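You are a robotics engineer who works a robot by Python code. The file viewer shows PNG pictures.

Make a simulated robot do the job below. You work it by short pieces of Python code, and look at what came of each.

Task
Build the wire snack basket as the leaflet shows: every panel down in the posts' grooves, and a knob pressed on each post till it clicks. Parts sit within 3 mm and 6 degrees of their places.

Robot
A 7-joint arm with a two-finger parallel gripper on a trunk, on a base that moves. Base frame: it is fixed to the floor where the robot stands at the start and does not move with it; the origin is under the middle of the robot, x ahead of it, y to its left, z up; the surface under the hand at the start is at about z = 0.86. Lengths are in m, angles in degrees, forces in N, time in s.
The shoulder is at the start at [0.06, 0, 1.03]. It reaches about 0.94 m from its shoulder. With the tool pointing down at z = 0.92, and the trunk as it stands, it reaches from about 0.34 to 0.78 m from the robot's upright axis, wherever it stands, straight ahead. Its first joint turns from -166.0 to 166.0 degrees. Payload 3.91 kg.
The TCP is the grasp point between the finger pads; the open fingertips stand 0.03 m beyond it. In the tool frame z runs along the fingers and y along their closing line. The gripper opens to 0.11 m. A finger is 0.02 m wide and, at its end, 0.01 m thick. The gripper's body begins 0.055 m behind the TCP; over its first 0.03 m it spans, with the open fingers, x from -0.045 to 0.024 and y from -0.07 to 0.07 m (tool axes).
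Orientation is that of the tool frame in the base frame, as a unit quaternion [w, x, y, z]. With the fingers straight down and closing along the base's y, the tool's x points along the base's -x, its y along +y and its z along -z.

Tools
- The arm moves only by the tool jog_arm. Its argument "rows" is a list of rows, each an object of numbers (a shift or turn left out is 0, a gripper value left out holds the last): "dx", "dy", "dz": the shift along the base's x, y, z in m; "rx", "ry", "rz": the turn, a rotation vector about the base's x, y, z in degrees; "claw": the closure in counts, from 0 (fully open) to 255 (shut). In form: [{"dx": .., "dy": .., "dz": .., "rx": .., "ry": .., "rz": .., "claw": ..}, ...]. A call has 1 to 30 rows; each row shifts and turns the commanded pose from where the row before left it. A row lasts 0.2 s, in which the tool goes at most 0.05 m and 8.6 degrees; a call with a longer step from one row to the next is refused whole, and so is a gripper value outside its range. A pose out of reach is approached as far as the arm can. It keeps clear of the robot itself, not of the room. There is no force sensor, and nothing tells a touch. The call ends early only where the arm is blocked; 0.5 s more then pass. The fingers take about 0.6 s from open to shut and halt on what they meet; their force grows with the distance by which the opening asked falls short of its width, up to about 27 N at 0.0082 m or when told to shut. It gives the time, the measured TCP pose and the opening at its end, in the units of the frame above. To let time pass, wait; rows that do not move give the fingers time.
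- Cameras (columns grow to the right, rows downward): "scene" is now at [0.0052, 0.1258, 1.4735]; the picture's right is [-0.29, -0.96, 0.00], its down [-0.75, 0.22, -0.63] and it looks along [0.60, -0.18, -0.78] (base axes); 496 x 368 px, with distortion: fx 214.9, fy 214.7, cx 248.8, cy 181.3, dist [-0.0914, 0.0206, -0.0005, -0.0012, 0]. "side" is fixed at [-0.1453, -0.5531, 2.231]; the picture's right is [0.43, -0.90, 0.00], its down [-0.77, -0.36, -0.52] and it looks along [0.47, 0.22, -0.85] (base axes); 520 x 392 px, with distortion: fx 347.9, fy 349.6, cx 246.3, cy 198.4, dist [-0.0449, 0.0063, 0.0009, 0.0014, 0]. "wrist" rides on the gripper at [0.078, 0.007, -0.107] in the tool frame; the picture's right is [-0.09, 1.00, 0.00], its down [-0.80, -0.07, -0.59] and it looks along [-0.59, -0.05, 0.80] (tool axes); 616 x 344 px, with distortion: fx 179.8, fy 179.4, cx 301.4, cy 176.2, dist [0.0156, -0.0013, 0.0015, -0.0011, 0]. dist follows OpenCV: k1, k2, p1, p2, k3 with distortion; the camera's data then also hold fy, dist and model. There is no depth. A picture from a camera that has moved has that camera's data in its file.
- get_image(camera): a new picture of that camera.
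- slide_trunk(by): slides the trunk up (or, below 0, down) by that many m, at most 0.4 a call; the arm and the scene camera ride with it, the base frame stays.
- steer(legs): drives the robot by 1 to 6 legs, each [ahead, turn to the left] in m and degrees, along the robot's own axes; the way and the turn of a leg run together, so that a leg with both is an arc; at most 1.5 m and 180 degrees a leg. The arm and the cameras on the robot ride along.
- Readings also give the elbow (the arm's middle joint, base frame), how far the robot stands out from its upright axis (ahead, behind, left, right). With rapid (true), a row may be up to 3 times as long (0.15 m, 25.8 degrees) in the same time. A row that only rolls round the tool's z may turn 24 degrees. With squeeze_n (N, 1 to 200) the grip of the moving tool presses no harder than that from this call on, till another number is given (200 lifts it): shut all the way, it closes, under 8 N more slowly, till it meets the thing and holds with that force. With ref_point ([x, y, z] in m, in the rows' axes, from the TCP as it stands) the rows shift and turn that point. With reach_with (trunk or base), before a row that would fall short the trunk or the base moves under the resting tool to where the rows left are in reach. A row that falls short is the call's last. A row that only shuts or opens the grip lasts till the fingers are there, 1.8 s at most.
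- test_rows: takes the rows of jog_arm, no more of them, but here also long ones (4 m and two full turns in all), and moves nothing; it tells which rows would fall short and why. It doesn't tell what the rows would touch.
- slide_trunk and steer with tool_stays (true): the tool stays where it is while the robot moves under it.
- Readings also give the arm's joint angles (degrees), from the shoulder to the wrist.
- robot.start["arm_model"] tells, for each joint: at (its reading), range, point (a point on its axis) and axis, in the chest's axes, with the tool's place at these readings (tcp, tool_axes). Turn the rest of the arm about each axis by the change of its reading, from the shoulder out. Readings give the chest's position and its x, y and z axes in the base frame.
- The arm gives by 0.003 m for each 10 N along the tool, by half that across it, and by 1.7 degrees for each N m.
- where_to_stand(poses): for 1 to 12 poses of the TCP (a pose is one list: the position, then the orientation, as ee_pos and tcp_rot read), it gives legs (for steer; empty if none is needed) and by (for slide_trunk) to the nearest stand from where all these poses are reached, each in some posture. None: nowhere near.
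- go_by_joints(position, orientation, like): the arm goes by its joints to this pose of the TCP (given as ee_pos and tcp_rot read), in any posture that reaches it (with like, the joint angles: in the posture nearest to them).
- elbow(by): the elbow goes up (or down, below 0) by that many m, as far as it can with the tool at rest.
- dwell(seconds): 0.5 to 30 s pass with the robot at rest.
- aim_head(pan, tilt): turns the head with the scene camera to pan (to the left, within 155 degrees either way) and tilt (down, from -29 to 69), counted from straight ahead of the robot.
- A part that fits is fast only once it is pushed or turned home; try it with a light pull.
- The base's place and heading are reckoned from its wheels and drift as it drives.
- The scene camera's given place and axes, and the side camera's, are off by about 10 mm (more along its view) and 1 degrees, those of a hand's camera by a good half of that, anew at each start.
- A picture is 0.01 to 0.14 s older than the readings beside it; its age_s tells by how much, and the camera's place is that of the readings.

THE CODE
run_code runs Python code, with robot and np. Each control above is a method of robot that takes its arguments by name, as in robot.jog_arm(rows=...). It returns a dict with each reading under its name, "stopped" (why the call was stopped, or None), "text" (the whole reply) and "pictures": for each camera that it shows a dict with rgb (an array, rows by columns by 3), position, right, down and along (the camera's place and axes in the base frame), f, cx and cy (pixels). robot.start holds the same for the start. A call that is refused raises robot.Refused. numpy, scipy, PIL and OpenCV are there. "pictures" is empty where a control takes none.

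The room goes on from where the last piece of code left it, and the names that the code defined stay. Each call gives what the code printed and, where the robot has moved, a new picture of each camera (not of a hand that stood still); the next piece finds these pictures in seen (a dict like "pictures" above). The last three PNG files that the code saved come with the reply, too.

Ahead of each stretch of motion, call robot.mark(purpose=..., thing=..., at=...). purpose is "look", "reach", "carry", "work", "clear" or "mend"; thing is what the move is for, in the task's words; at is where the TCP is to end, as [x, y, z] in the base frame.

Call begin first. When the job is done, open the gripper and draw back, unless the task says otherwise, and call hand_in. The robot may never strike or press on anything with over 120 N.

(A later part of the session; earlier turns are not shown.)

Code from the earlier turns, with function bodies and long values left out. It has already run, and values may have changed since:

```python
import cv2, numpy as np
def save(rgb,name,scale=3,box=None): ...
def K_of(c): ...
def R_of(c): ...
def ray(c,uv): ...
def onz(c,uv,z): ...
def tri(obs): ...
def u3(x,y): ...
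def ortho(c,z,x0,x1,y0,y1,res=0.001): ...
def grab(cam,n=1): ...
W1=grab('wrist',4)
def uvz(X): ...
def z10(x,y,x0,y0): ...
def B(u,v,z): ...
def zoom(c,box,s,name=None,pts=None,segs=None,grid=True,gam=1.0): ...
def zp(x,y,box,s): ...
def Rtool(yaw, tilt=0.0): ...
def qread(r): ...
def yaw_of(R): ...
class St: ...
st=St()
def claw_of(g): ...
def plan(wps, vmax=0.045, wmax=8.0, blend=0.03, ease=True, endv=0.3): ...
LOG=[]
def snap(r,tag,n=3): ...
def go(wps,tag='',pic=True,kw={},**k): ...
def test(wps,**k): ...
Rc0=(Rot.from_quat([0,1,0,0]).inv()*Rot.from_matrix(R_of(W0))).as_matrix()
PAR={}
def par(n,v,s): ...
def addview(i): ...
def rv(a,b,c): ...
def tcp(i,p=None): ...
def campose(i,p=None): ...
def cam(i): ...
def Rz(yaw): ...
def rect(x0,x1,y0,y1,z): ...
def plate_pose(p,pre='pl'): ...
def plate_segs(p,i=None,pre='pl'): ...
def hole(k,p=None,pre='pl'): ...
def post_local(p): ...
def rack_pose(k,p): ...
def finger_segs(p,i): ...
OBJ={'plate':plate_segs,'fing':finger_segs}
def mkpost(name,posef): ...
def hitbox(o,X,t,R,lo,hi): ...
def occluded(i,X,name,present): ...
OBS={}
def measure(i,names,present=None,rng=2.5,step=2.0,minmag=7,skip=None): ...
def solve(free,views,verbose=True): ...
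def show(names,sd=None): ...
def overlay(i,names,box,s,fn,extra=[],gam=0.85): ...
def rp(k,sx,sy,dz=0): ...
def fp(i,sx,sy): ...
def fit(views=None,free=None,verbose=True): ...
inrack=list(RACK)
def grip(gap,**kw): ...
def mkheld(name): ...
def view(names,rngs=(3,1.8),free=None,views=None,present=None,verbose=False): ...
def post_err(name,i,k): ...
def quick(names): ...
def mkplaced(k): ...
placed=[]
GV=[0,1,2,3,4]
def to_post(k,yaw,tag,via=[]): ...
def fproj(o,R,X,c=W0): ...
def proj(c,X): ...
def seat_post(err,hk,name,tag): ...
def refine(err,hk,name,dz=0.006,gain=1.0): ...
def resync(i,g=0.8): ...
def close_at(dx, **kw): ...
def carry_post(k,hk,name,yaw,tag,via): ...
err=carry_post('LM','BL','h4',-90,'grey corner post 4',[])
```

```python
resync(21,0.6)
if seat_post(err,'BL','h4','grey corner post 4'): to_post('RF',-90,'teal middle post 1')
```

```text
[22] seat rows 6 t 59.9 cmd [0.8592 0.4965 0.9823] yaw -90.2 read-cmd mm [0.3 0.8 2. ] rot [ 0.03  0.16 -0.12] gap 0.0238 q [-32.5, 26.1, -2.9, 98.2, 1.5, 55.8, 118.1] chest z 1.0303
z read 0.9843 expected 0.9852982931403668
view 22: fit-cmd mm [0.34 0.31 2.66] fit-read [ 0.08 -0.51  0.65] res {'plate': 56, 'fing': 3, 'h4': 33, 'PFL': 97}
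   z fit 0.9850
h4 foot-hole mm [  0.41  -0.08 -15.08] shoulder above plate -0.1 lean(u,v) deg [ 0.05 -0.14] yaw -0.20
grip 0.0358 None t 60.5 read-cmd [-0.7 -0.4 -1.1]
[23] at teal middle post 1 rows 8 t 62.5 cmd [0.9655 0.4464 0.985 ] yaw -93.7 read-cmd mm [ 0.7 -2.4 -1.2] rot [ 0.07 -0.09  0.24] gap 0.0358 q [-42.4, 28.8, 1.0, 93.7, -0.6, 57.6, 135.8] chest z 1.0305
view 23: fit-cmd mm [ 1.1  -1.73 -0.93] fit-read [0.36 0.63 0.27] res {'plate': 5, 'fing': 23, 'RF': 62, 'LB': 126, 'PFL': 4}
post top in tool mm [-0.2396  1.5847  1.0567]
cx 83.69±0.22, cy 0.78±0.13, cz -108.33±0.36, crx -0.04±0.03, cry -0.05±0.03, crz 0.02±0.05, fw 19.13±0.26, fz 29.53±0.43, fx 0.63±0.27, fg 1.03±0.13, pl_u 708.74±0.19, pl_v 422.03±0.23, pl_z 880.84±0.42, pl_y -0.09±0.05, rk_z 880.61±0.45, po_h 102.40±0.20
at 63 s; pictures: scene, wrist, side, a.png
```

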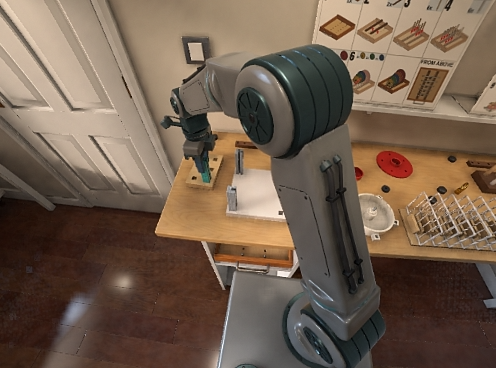

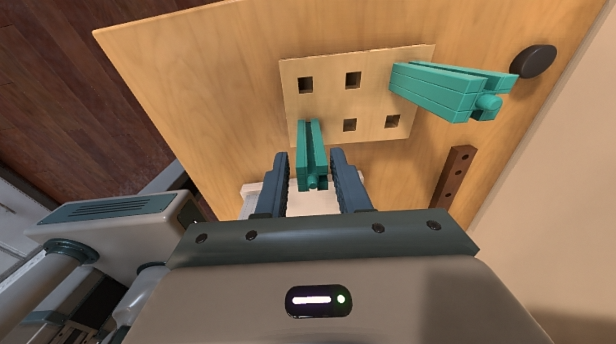

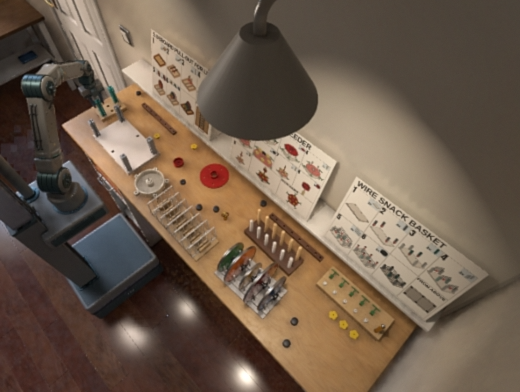

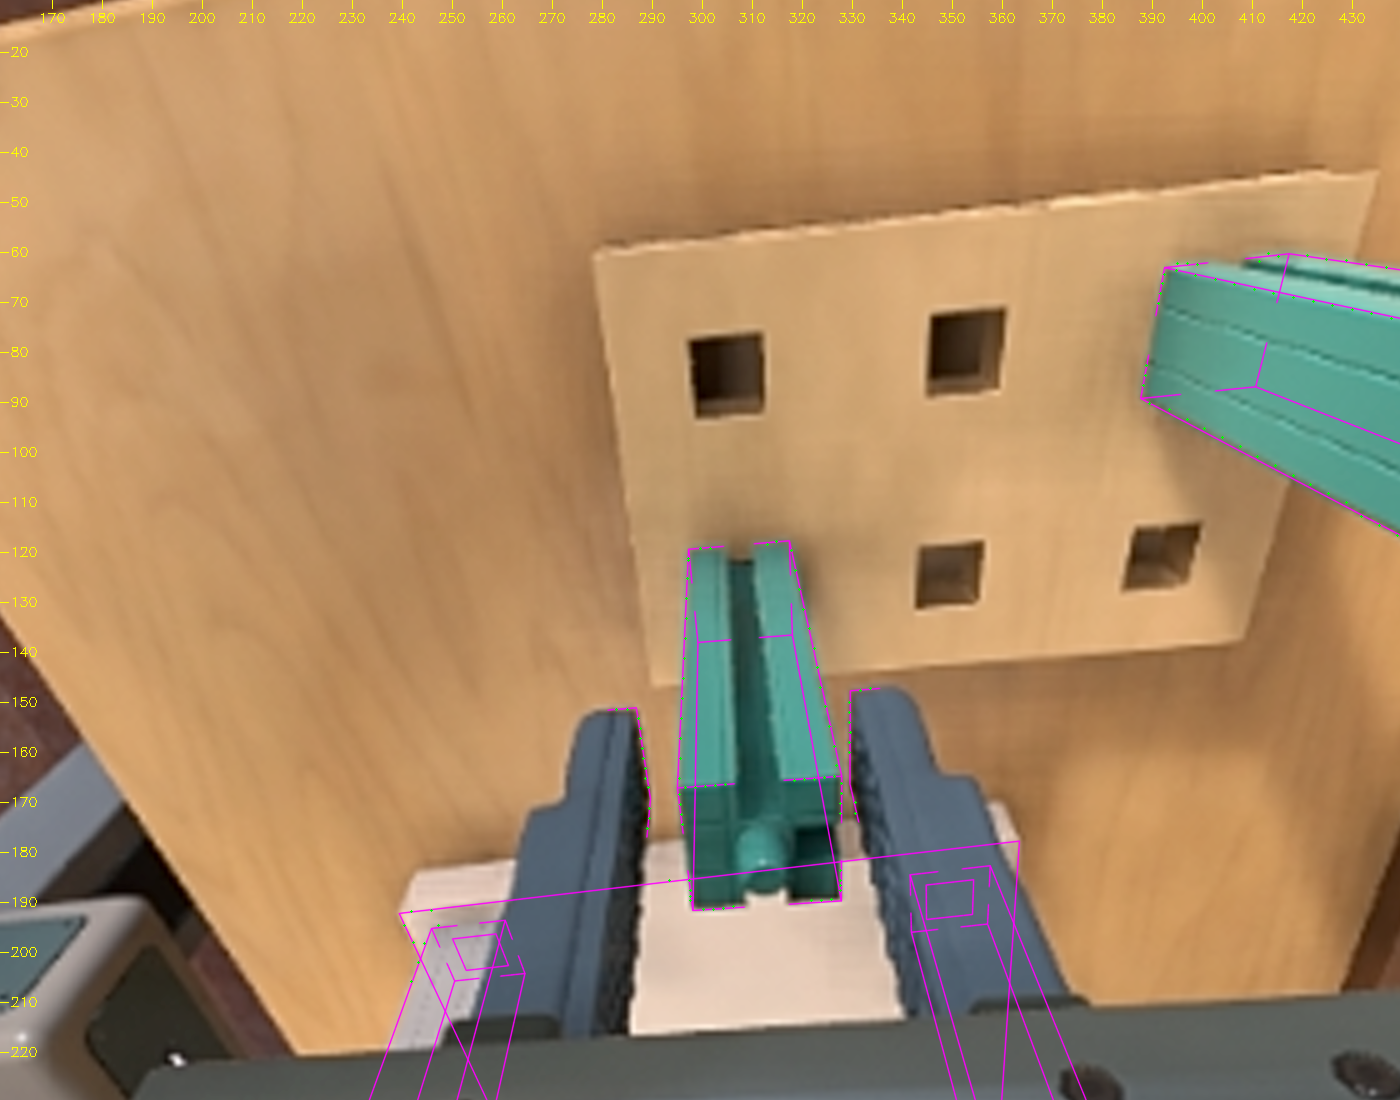

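```python
OBS.pop((23,'plate'),None);OBS.pop((23,'PFL'),None)
err=carry_post('RF','BM','h5',90,'teal middle post 1',[(0.84,0.422,1.045,-15)])
```

```text
grip 0.024 None
[24] over BM rows 26 t 68.9 cmd [0.7086 0.497  1.01  ] yaw 89.9 read-cmd mm [-1.1  0.1 -0.3] rot [ 0.09  0.06 -0.1 ] gap 0.0238 q [2.3, 18.1, 18.8, 107.2, -6.9, 56.0, -71.7] chest z 1.0305
view 24: fit-cmd mm [-1.46  0.19  0.12] fit-read [-0.39  0.06  0.42] res {'plate': 110, 'fing': 2, 'h5': 47, 'PFL': 4, 'PBL': 4}
h5_x 0.57±0.34, h5_y 0.05±0.15, h5_z 1.50±0.40, h5_rx -0.12±0.15, h5_ry -0.21±0.18, h5_rz -0.09±0.36
h5 foot-hole mm [-1.56 -0.35 10.17] shoulder above plate 25.2 lean(u,v) deg [-0.25  0.25] yaw 0.13
at 69 s; pictures: scene, wrist, side, a.png
```

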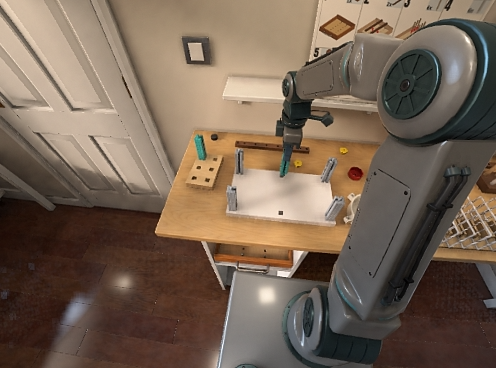

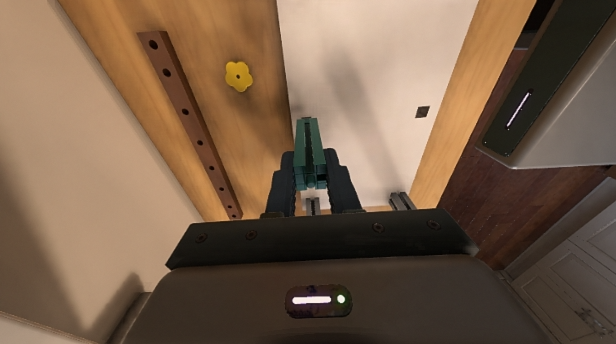

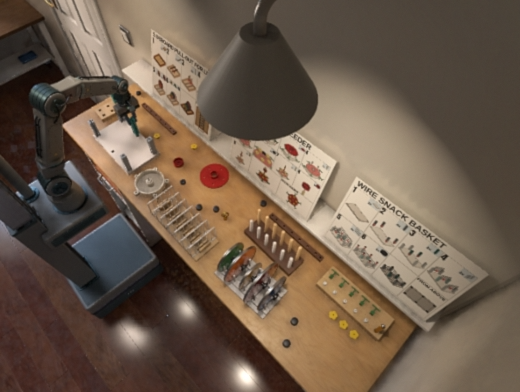

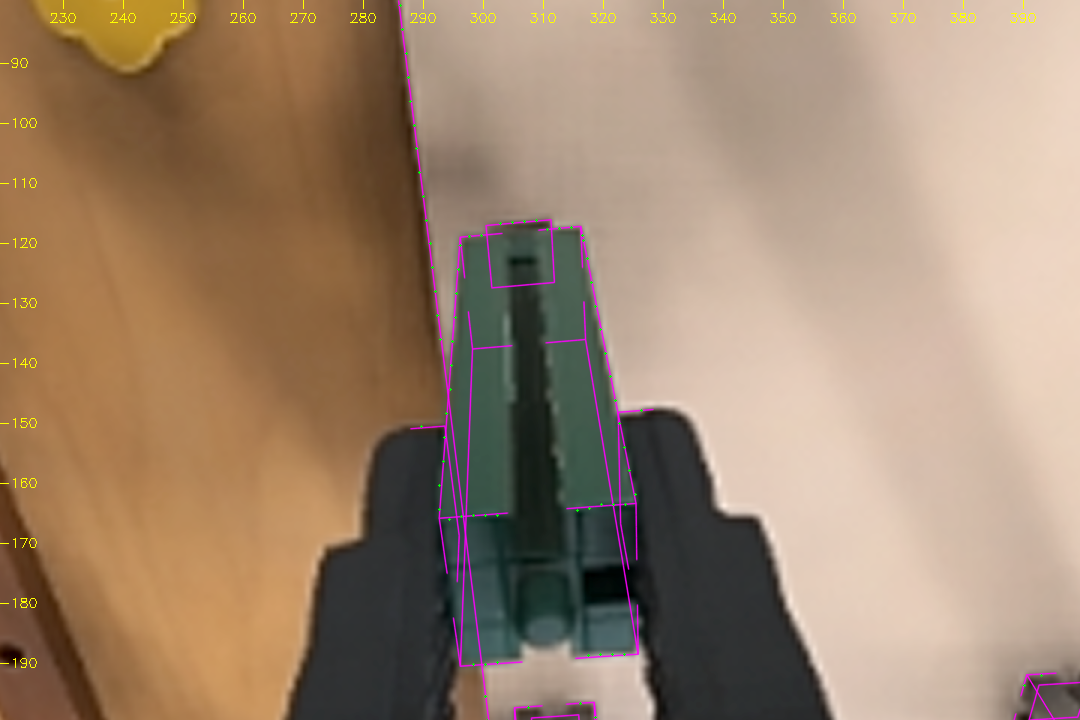

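```python
resync(24,0.6)
if seat_post(err,'BM','h5','teal middle post 1'): to_post('LB',0,'teal middle post 2',via=[(0.94,0.52,1.055,12)])
```

```text
[25] seat rows 6 t 70.3 cmd [0.7093 0.4975 0.9819] yaw 89.8 read-cmd mm [0.  0.4 3.8] rot [-0.03 -0.16 -0.02] gap 0.0238 q [1.6, 20.1, 18.5, 108.9, -8.0, 52.3, -70.5] chest z 1.0306
z read 0.9857 expected 0.9849032272278908
view 25: fit-cmd mm [-0.08  0.17  3.14] fit-read [-0.1  -0.21 -0.66] res {'plate': 110, 'fing': 2, 'h5': 47}
   z fit 0.9850
h5 foot-hole mm [  0.45   0.09 -14.91] shoulder above plate 0.1 lean(u,v) deg [-0.22  0.25] yaw 0.06
grip 0.0357 None t 70.9 read-cmd [-0.3 -2.3  0.6]
[26] at teal middle post 2 rows 17 t 74.8 cmd [1.007  0.5492 0.985 ] yaw -3.4 read-cmd mm [0.9 0.8 0.1] rot [ 0.1  -0.13  0.12] gap 0.0357 q [-36.4, 45.4, 6.0, 64.1, -4.5, 71.0, 44.0] chest z 1.0304
view 26: fit-cmd mm [0.38 0.37 0.96] fit-read [-0.53 -0.45  0.86] res {'plate': 39, 'fing': 26, 'LB': 64, 'PBL': 137, 'PBM': 40}
post top in tool mm [0.3201 0.4688 2.8189]
cx 83.73±0.21, cy 0.78±0.12, cz -108.66±0.33, crx -0.04±0.03, cry -0.03±0.03, crz 0.02±0.05, fw 19.14±0.25, fz 29.32±0.41, fx 0.65±0.26, fg 1.08±0.13, pl_u 708.83±0.18, pl_v 422.02±0.21, pl_z 881.05±0.38, pl_y -0.08±0.05, rk_z 880.79±0.41, po_h 102.35±0.18
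at 75 s; pictures: scene, wrist, side, a.png
```

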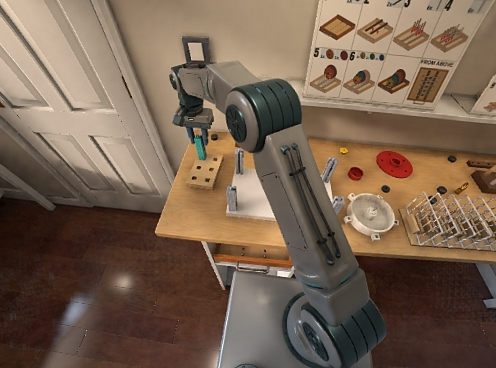

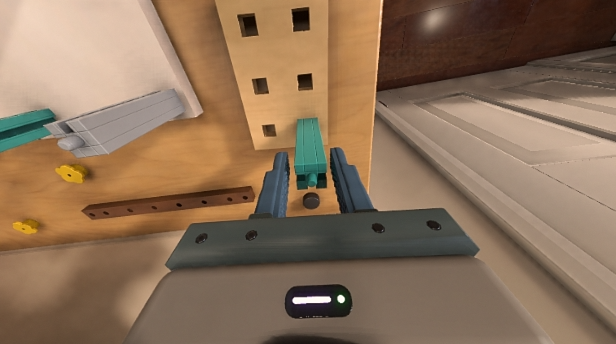

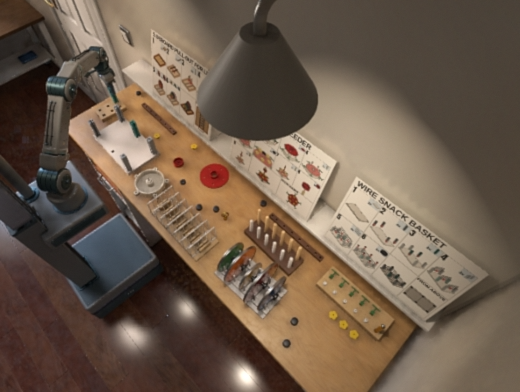

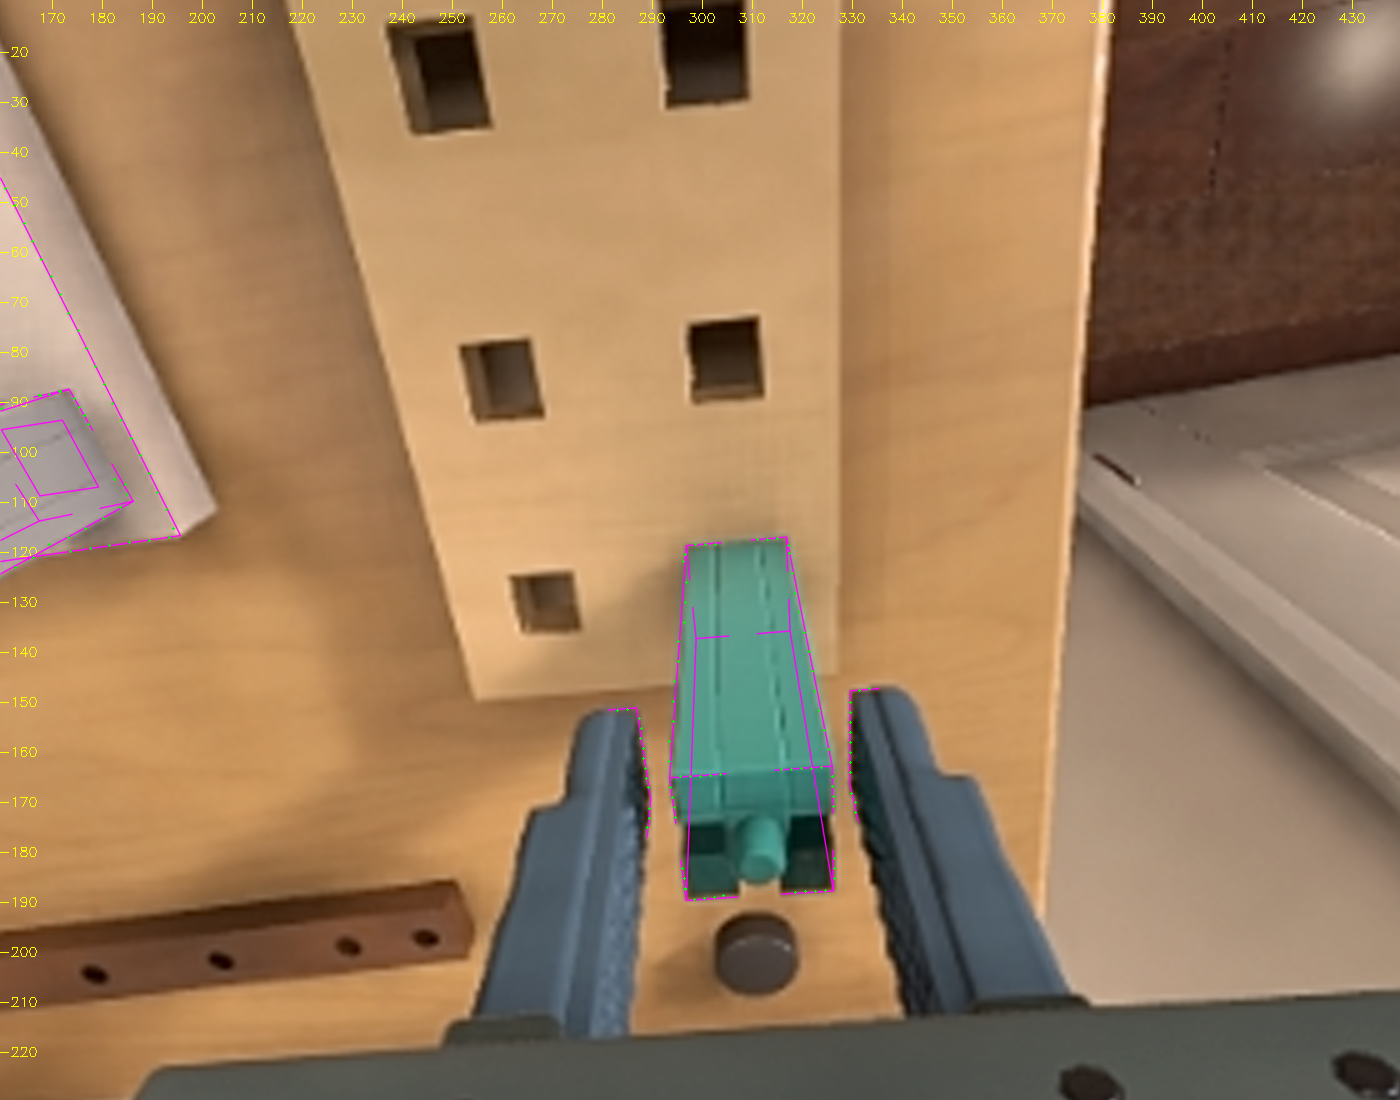

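```python
err=carry_post('LB','FM','h6',0,'teal middle post 2',[(0.90,0.44,1.045,-2)])
```

```text
grip 0.0238 None
[27] over FM rows 12 t 78.1 cmd [0.7089 0.347  1.01  ] yaw -0.1 read-cmd mm [ 0.2 -0.4  0.4] rot [ 0.07 -0.25 -0.12] gap 0.0238 q [-19.6, -2.4, -0.3, 132.6, -0.3, 49.9, 18.2] chest z 1.0304
view 27: fit-cmd mm [-0.93 -0.15 -0.63] fit-read [-1.11  0.28 -1.03] res {'plate': 106, 'fing': 3, 'h6': 37, 'PFL': 100, 'PFR': 80, 'PBR': 5, 'PBL': 7, 'PBM': 4}
h6_x -0.18±0.35, h6_y -0.07±0.23, h6_z 2.96±0.41, h6_rx -0.07±0.21, h6_ry -0.06±0.18, h6_rz -0.03±0.36
h6 foot-hole mm [-1.51 -0.05  7.82] shoulder above plate 22.8 lean(u,v) deg [0.18 0.07] yaw 0.06
at 78 s; pictures: scene, wrist, side, a.png
```

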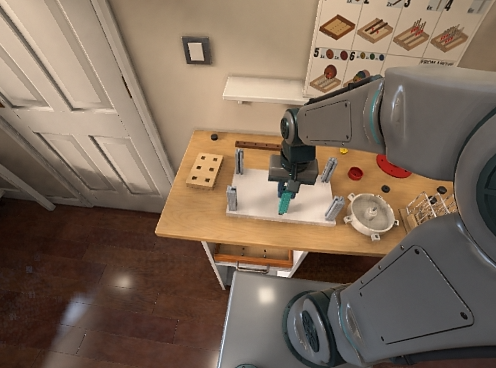

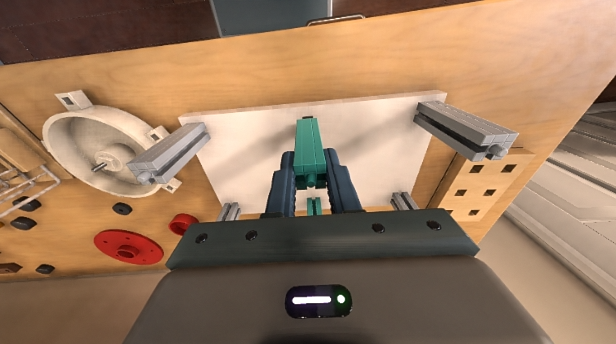

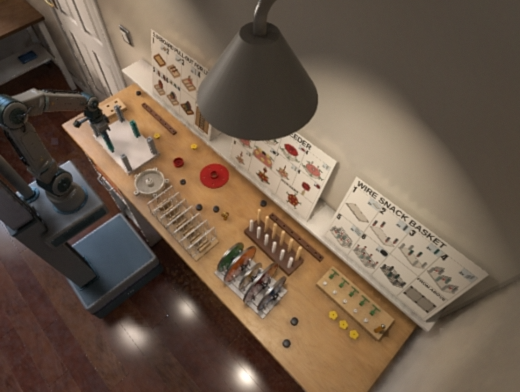

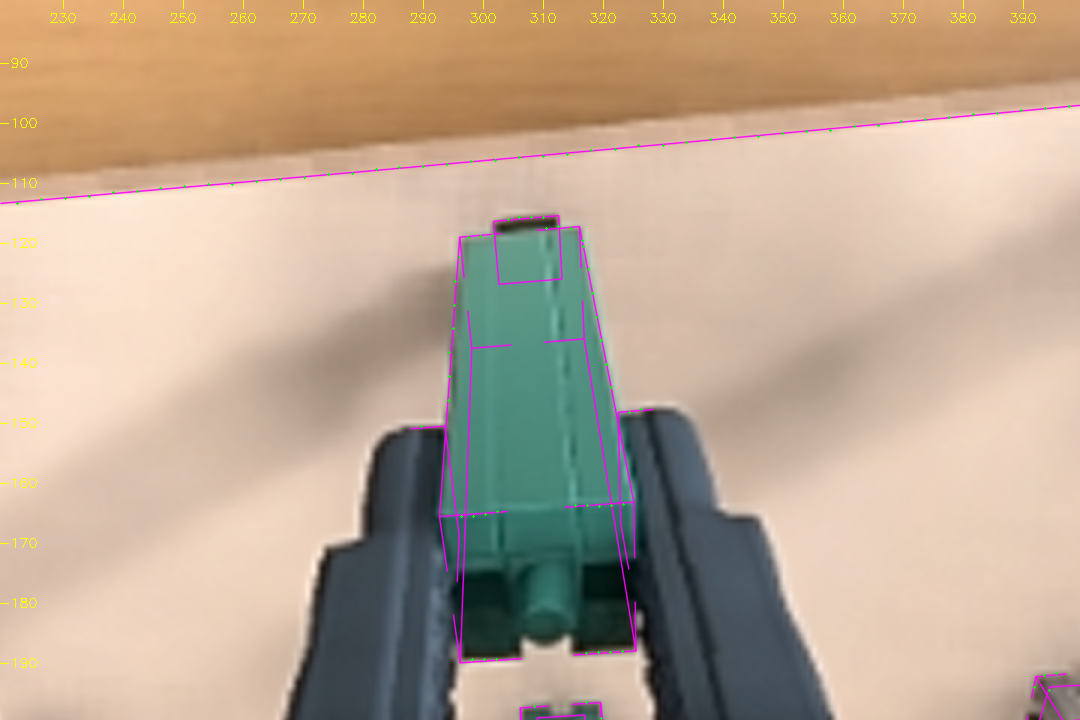

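```python
resync(27,0.6)
ok=seat_post(err,'FM','h6','teal middle post 2')
def calcam(c,p):
    R=R_of(c)@Rc0.T; o=np.array(p)+R@np.array([PAR['cx'],PAR['cy'],PAR['cz']]); Rc=R@rv(PAR['crx'],PAR['cry'],PAR['crz'])@Rc0
    d=dict(c);d.update(position=o,right=Rc[:,0],down=Rc[:,1],along=Rc[:,2]);return d
W1c=calcam(W1,robot.start['ee_pos'])
zoom(W1c,(95,25,345,190),6,'a.png')
zoom(cam(0),(0,70,140,200),10,'b.png')
```

```text
[28] seat rows 6 t 79.5 cmd [0.7099 0.347  0.9838] yaw -0.1 read-cmd mm [-0.9 -0.7  1.9] rot [ 0.07 -0.25 -0.08] gap 0.0238 q [-19.7, 0.2, 0.0, 134.6, -0.3, 45.4, 18.5] chest z 1.0305
z read 0.9857 expected 0.9868069902759363
view 28: fit-cmd mm [-0.32 -0.16  1.83] fit-read [ 0.57  0.51 -0.06] res {'plate': 101, 'fing': 3, 'h6': 37, 'PFL': 119, 'PFR': 98}
   z fit 0.9856
h6 foot-hole mm [  0.12  -0.03 -15.92] shoulder above plate -0.9 lean(u,v) deg [0.14 0.04] yaw 0.11
grip 0.0357 None t 80.1 read-cmd [ 0.2 -1.   1.5]
at 80 s; pictures: scene, wrist, side, a.png, b.png
```

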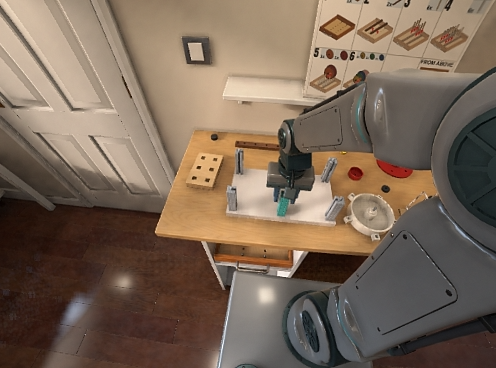

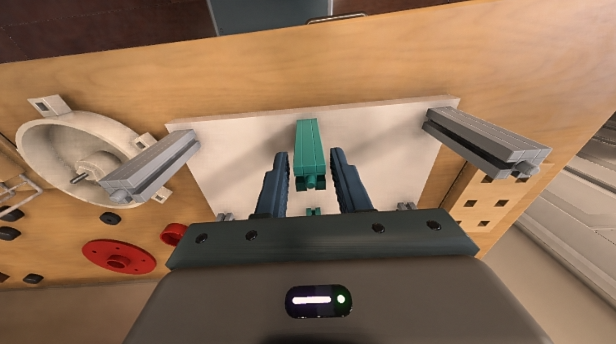

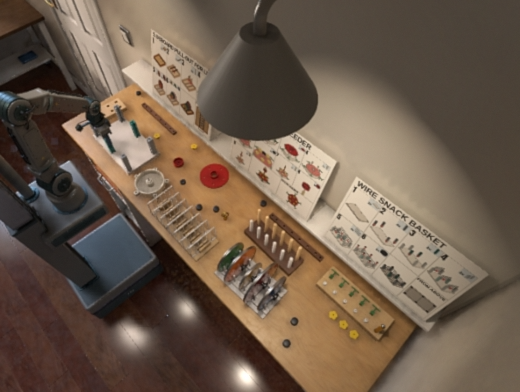

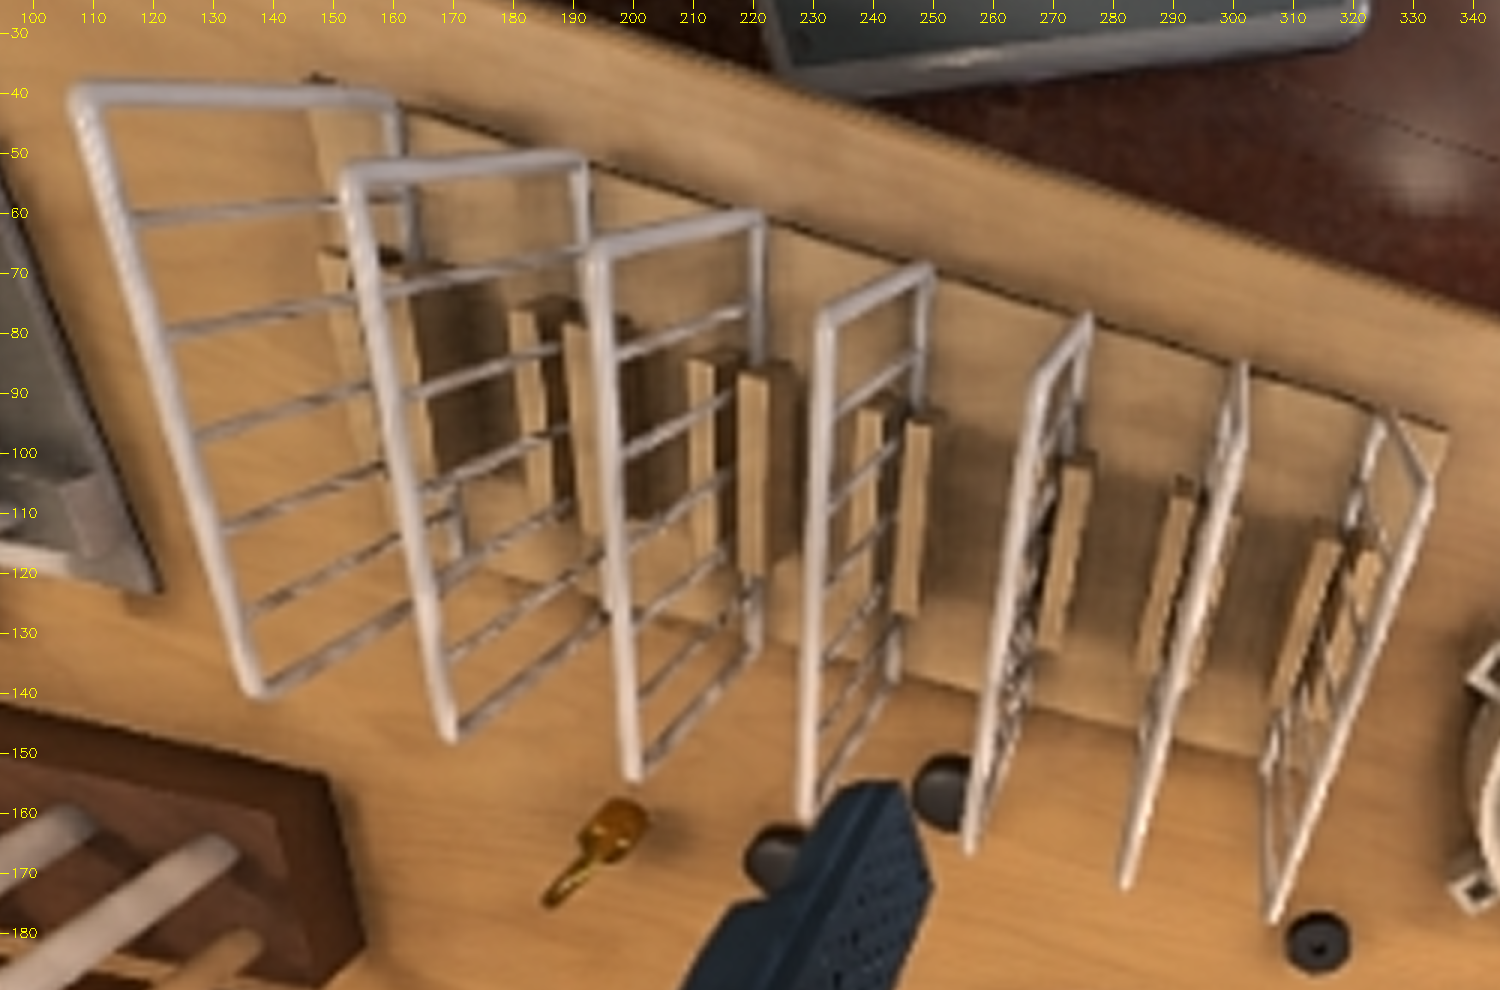

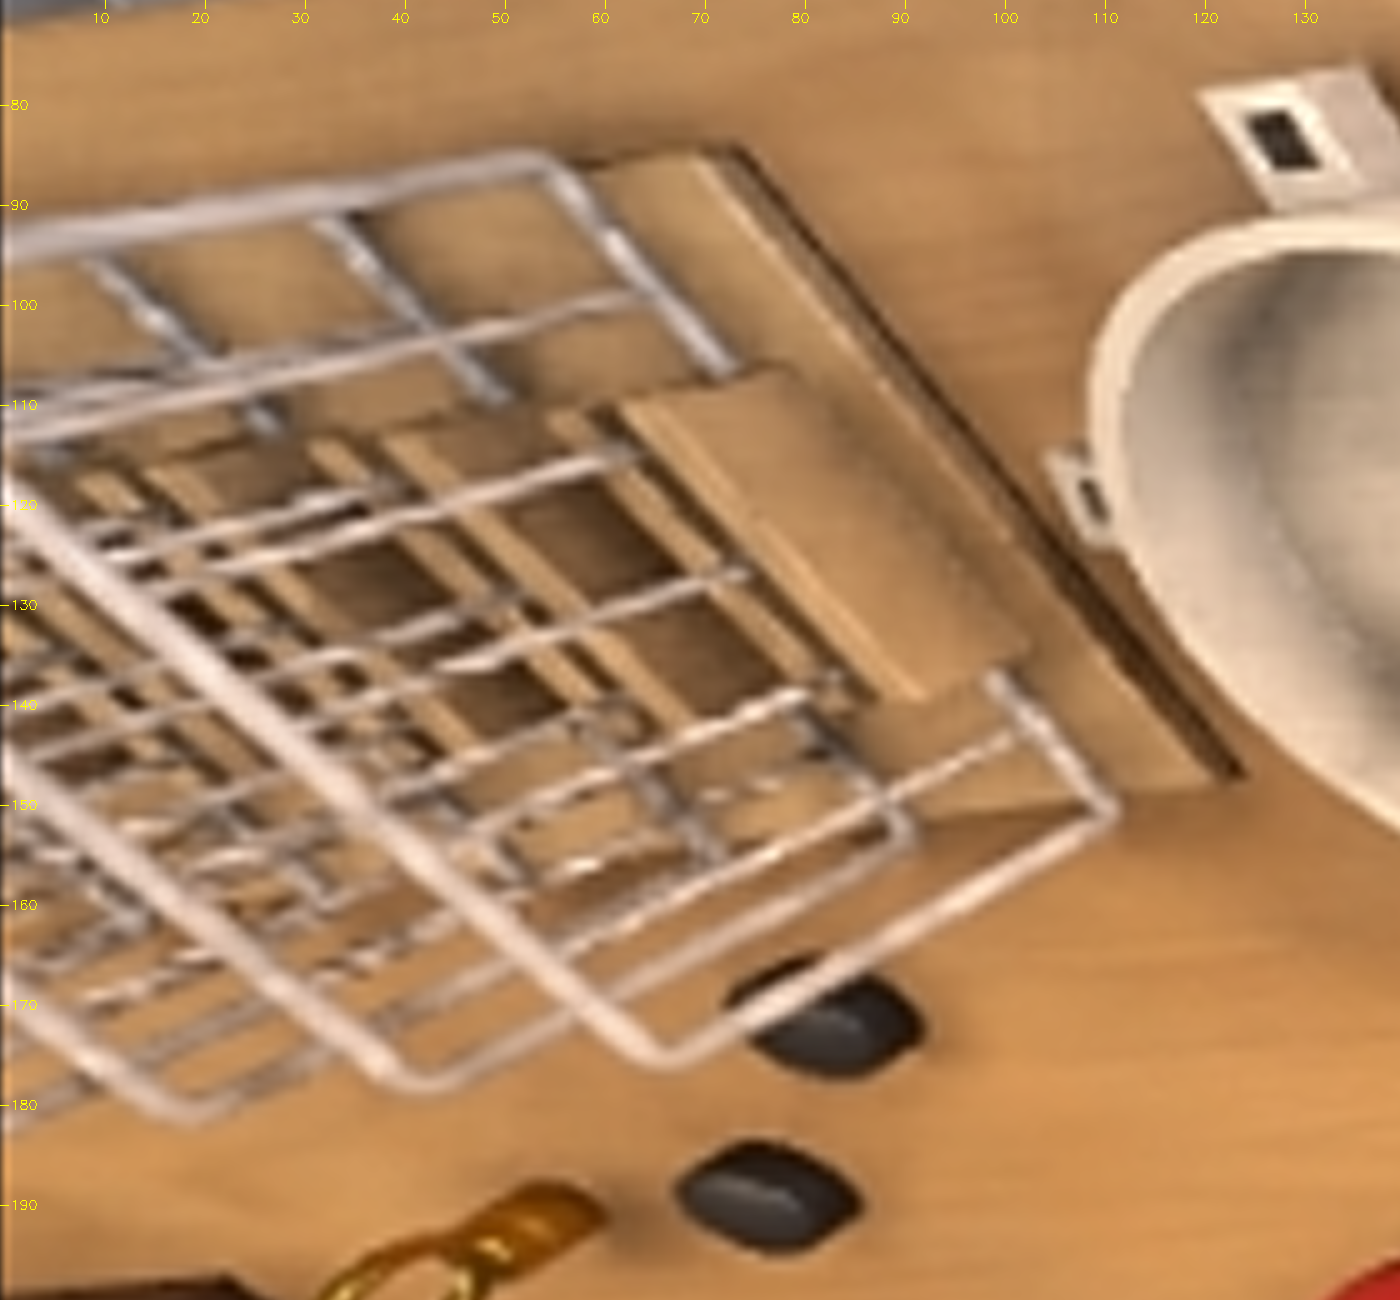

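```python
bw=(95,25,345,190)
top=[((85,98),(260,690)),((350,178),(452,735)),((596,252),(633,773)),((824,320),(806,822)),((1040,382),(970,850)),((1238,440),(1125,884)),((1428,487),(1273,917))]
bot=[(388,100),(580,158),(757,218),(925,270),(1087,320),(1243,368),(1385,418)]
for z in (0.955,0.96,0.965):
    print(z,[np.round(uvz(onz(W1c,[zp(*a,bw,6),zp(*b,bw,6)],z))[:,:2].ravel(),4).tolist() for a,b in top])
print('bottom',uvz(onz(W1c,[zp(*a,bw,6) for a in bot],0.868)))
print('bottom far',uvz(onz(W1c,[zp(752,655,bw,6),zp(893,680,bw,6)],0.868)))
c0=cam(0)
print('now bottom',uvz(onz(c0,[(53.5,86),(110.3,150.6),(90.3,153),(71.5,155.5)],0.868)))
for z in (0.955,0.96,0.965): print('now top',uvz(onz(c0,[(66,175),(41.5,177.6),(19,180.3)],z)).ravel())
```

```text
0.955 [[-0.0157, 0.2827, -0.0145, 0.418], [0.0324, 0.2824, 0.0336, 0.4186], [0.0809, 0.2821, 0.082, 0.4176], [0.1294, 0.2817, 0.131, 0.4212], [0.1788, 0.2809, 0.1799, 0.4179], [0.2271, 0.2804, 0.2286, 0.4175], [0.2757, 0.2781, 0.2775, 0.4172]]
0.96 [[-0.0117, 0.2815, -0.0104, 0.4144], [0.0356, 0.2813, 0.0368, 0.415], [0.0832, 0.281, 0.0843, 0.4141], [0.1309, 0.2806, 0.1325, 0.4176], [0.1793, 0.2798, 0.1805, 0.4144], [0.2268, 0.2793, 0.2283, 0.4139], [0.2745, 0.277, 0.2763, 0.4137]]
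0.965 [[-0.0076, 0.2804, -0.0064, 0.4108], [0.0388, 0.2801, 0.0399, 0.4114], [0.0855, 0.2798, 0.0866, 0.4105], [0.1323, 0.2795, 0.1339, 0.414], [0.1799, 0.2787, 0.181, 0.4108], [0.2265, 0.2782, 0.228, 0.4104], [0.2733, 0.2759, 0.2751, 0.4101]]
bottom [[-0.0098  0.2804  0.868 ]
 [ 0.0381  0.2795  0.868 ]
 [ 0.0849  0.2803  0.868 ]
 [ 0.1319  0.28    0.868 ]
 [ 0.1797  0.2796  0.868 ]
 [ 0.2282  0.2792  0.868 ]
 [ 0.2752  0.2807  0.868 ]]
bottom far [[0.0849 0.4174 0.868 ]
 [0.1341 0.4133 0.868 ]]
now bottom [[0.2741 0.2874 0.868 ]
 [0.2764 0.4197 0.868 ]
 [0.2286 0.4205 0.868 ]
 [0.1827 0.4218 0.868 ]]
now top [0.2662 0.423  0.955  0.2175 0.4233 0.955  0.1716 0.4243 0.955 ]
now top [0.2744 0.4203 0.96   0.2266 0.4206 0.96   0.1815 0.4215 0.96  ]
now top [0.2826 0.4175 0.965  0.2356 0.4179 0.965  0.1914 0.4188 0.965 ]
at 80 s; pictures: none, as the robot has not moved
```

```python
par('pa_L',0.133,0.003);par('pa_H',0.092,0.003);par('pa_r',0.0024,0.0005);par('pr_z',0.868,0.003);par('pa_w',0.0012,0.0004)
PANPOSE={}
def panel_rails(p):
    # local: origin at the middle of the top rail, x along it, z up
    L,H=p['pa_L']/2,p['pa_H']
    return np.array([((-L,0,0),(L,0,0)),((-L,0,-H),(L,0,-H)),((-L,0,0),(-L,0,-H)),((L,0,0),(L,0,-H))])
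def mkpanel(name,posef):
    PANPOSE[name]=posef
    def f(p,i):
        t,R=posef(p,i);o,_=campose(i,p);S=[];rl=panel_rails(p)@R.T+t;r=p['pa_r']
        for a,b in rl:
            ax=(b-a)/np.linalg.norm(b-a);w=o-a;w=w-ax*(w@ax);D=np.linalg.norm(w);w=w/D;n=np.cross(ax,w);k=min(r/D,.9)
            for s in(-1,1):
                off=r*(s*n*np.sqrt(1-k*k)+w*k);S.append((a+off,b+off))
        # round corners, as short tangent pieces
        for c,sx,sz in((rl[0,0],-1,1),(rl[0,1],1,1),(rl[1,0],-1,-1),(rl[1,1],1,-1)):
            w=(o-c)/np.linalg.norm(o-c);n=np.cross(R[:,1],w);n/=np.linalg.norm(n);n*=np.sign(n@(R[:,0]*sx+R[:,2]*sz*0.0));tg=np.cross(w,n);D=np.linalg.norm(o-c)
            S.append((c+r*n-tg*D*0.0105,c+r*n+tg*D*0.0105))
        return np.array(S)
    OBJ[name]=f
def rackpanel_pose(k,p):
    n=f'Q{k}';R=Rz(p[n+'_y'])@rv(p[n+'_l'],0,0)
    return B(p[n+'_u'],p[n+'_v'],p['pr_z'])+R@np.array([0,0,p['pa_H']]),R
for k in range(7):
    n=f'Q{k}';par(n+'_u',0.2752-0.0475*k,0.004);par(n+'_v',0.3537+0.0007*k,0.004);par(n+'_y',0.8,1.0);par(n+'_l',0,1.5)
    mkpanel(n,lambda p,i,k=k:rackpanel_pose(k,p))
def hitrail(o,X,a,b,r):
    d=X-o;e=b-a;w=o-a;A=(d*d).sum(1);Bq=d@e;C=e@e;Dq=d@w;E=e@w
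    den=np.maximum(A*C-Bq*Bq,1e-12);tt=np.clip((A*E-Bq*Dq)/den,0,1);s=np.clip((tt*Bq-Dq)/A,0,1.5)
    dist=np.linalg.norm(o+d*s[:,None]-a-e*tt[:,None],axis=1)
    return dist<r+0.006*s*np.sqrt(A),s
_occ0=occluded
def occluded(i,X,name,present):
    m=_occ0(i,X,name,present);o,_=campose(i)
    for k in present:
        if k in PANPOSE:
            t,R=PANPOSE[k](PAR,i);rl=panel_rails(PAR)@R.T+t
            for a,b in rl:
                h,s=hitrail(o,X,a,b,PAR['pa_r']);m|=h&((1-s)*np.linalg.norm(X-o,axis=1)>0.007)
            if k[0]=='Q' and name[0]=='Q':
                tb=B(PAR[k+'_u'],PAR[k+'_v'],0.865)
                m|=hitbox(o,X,tb,Rz(PAR[k+'_y']),(-.036,-.011,0),(.036,.011,.03))
    return m
inpr=[f'Q{k}' for k in range(7)]
robot.mark(purpose='reach',thing='cross panel 1',at=B(0.275,0.3537,0.94).tolist())
go([(None,None,1.055),(0.30,0.3537,1.055,0.8,0.024),(0.275,0.3537,1.01)],'hover panel1',blend=0.03)
i=len(LOG)-1;addview(i)
overlay(i,inpr[:4]+['fing'],(100,0,400,230),5,'a.png')
zoom(cam(i),(100,0,400,230),5,'b.png')
```

```text
[29] hover panel1 rows 14 t 83.4 cmd [0.275  0.3537 1.01  ] yaw 0.8 read-cmd mm [-0.5  0.6  1.2] rot [-0.22  0.04  0.05] gap 0.0241 q [18.6, 19.4, -34.0, 107.8, 12.9, 56.6, -60.3] chest z 1.0304
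at 83 s; pictures: scene, wrist, side, a.png, b.png
```

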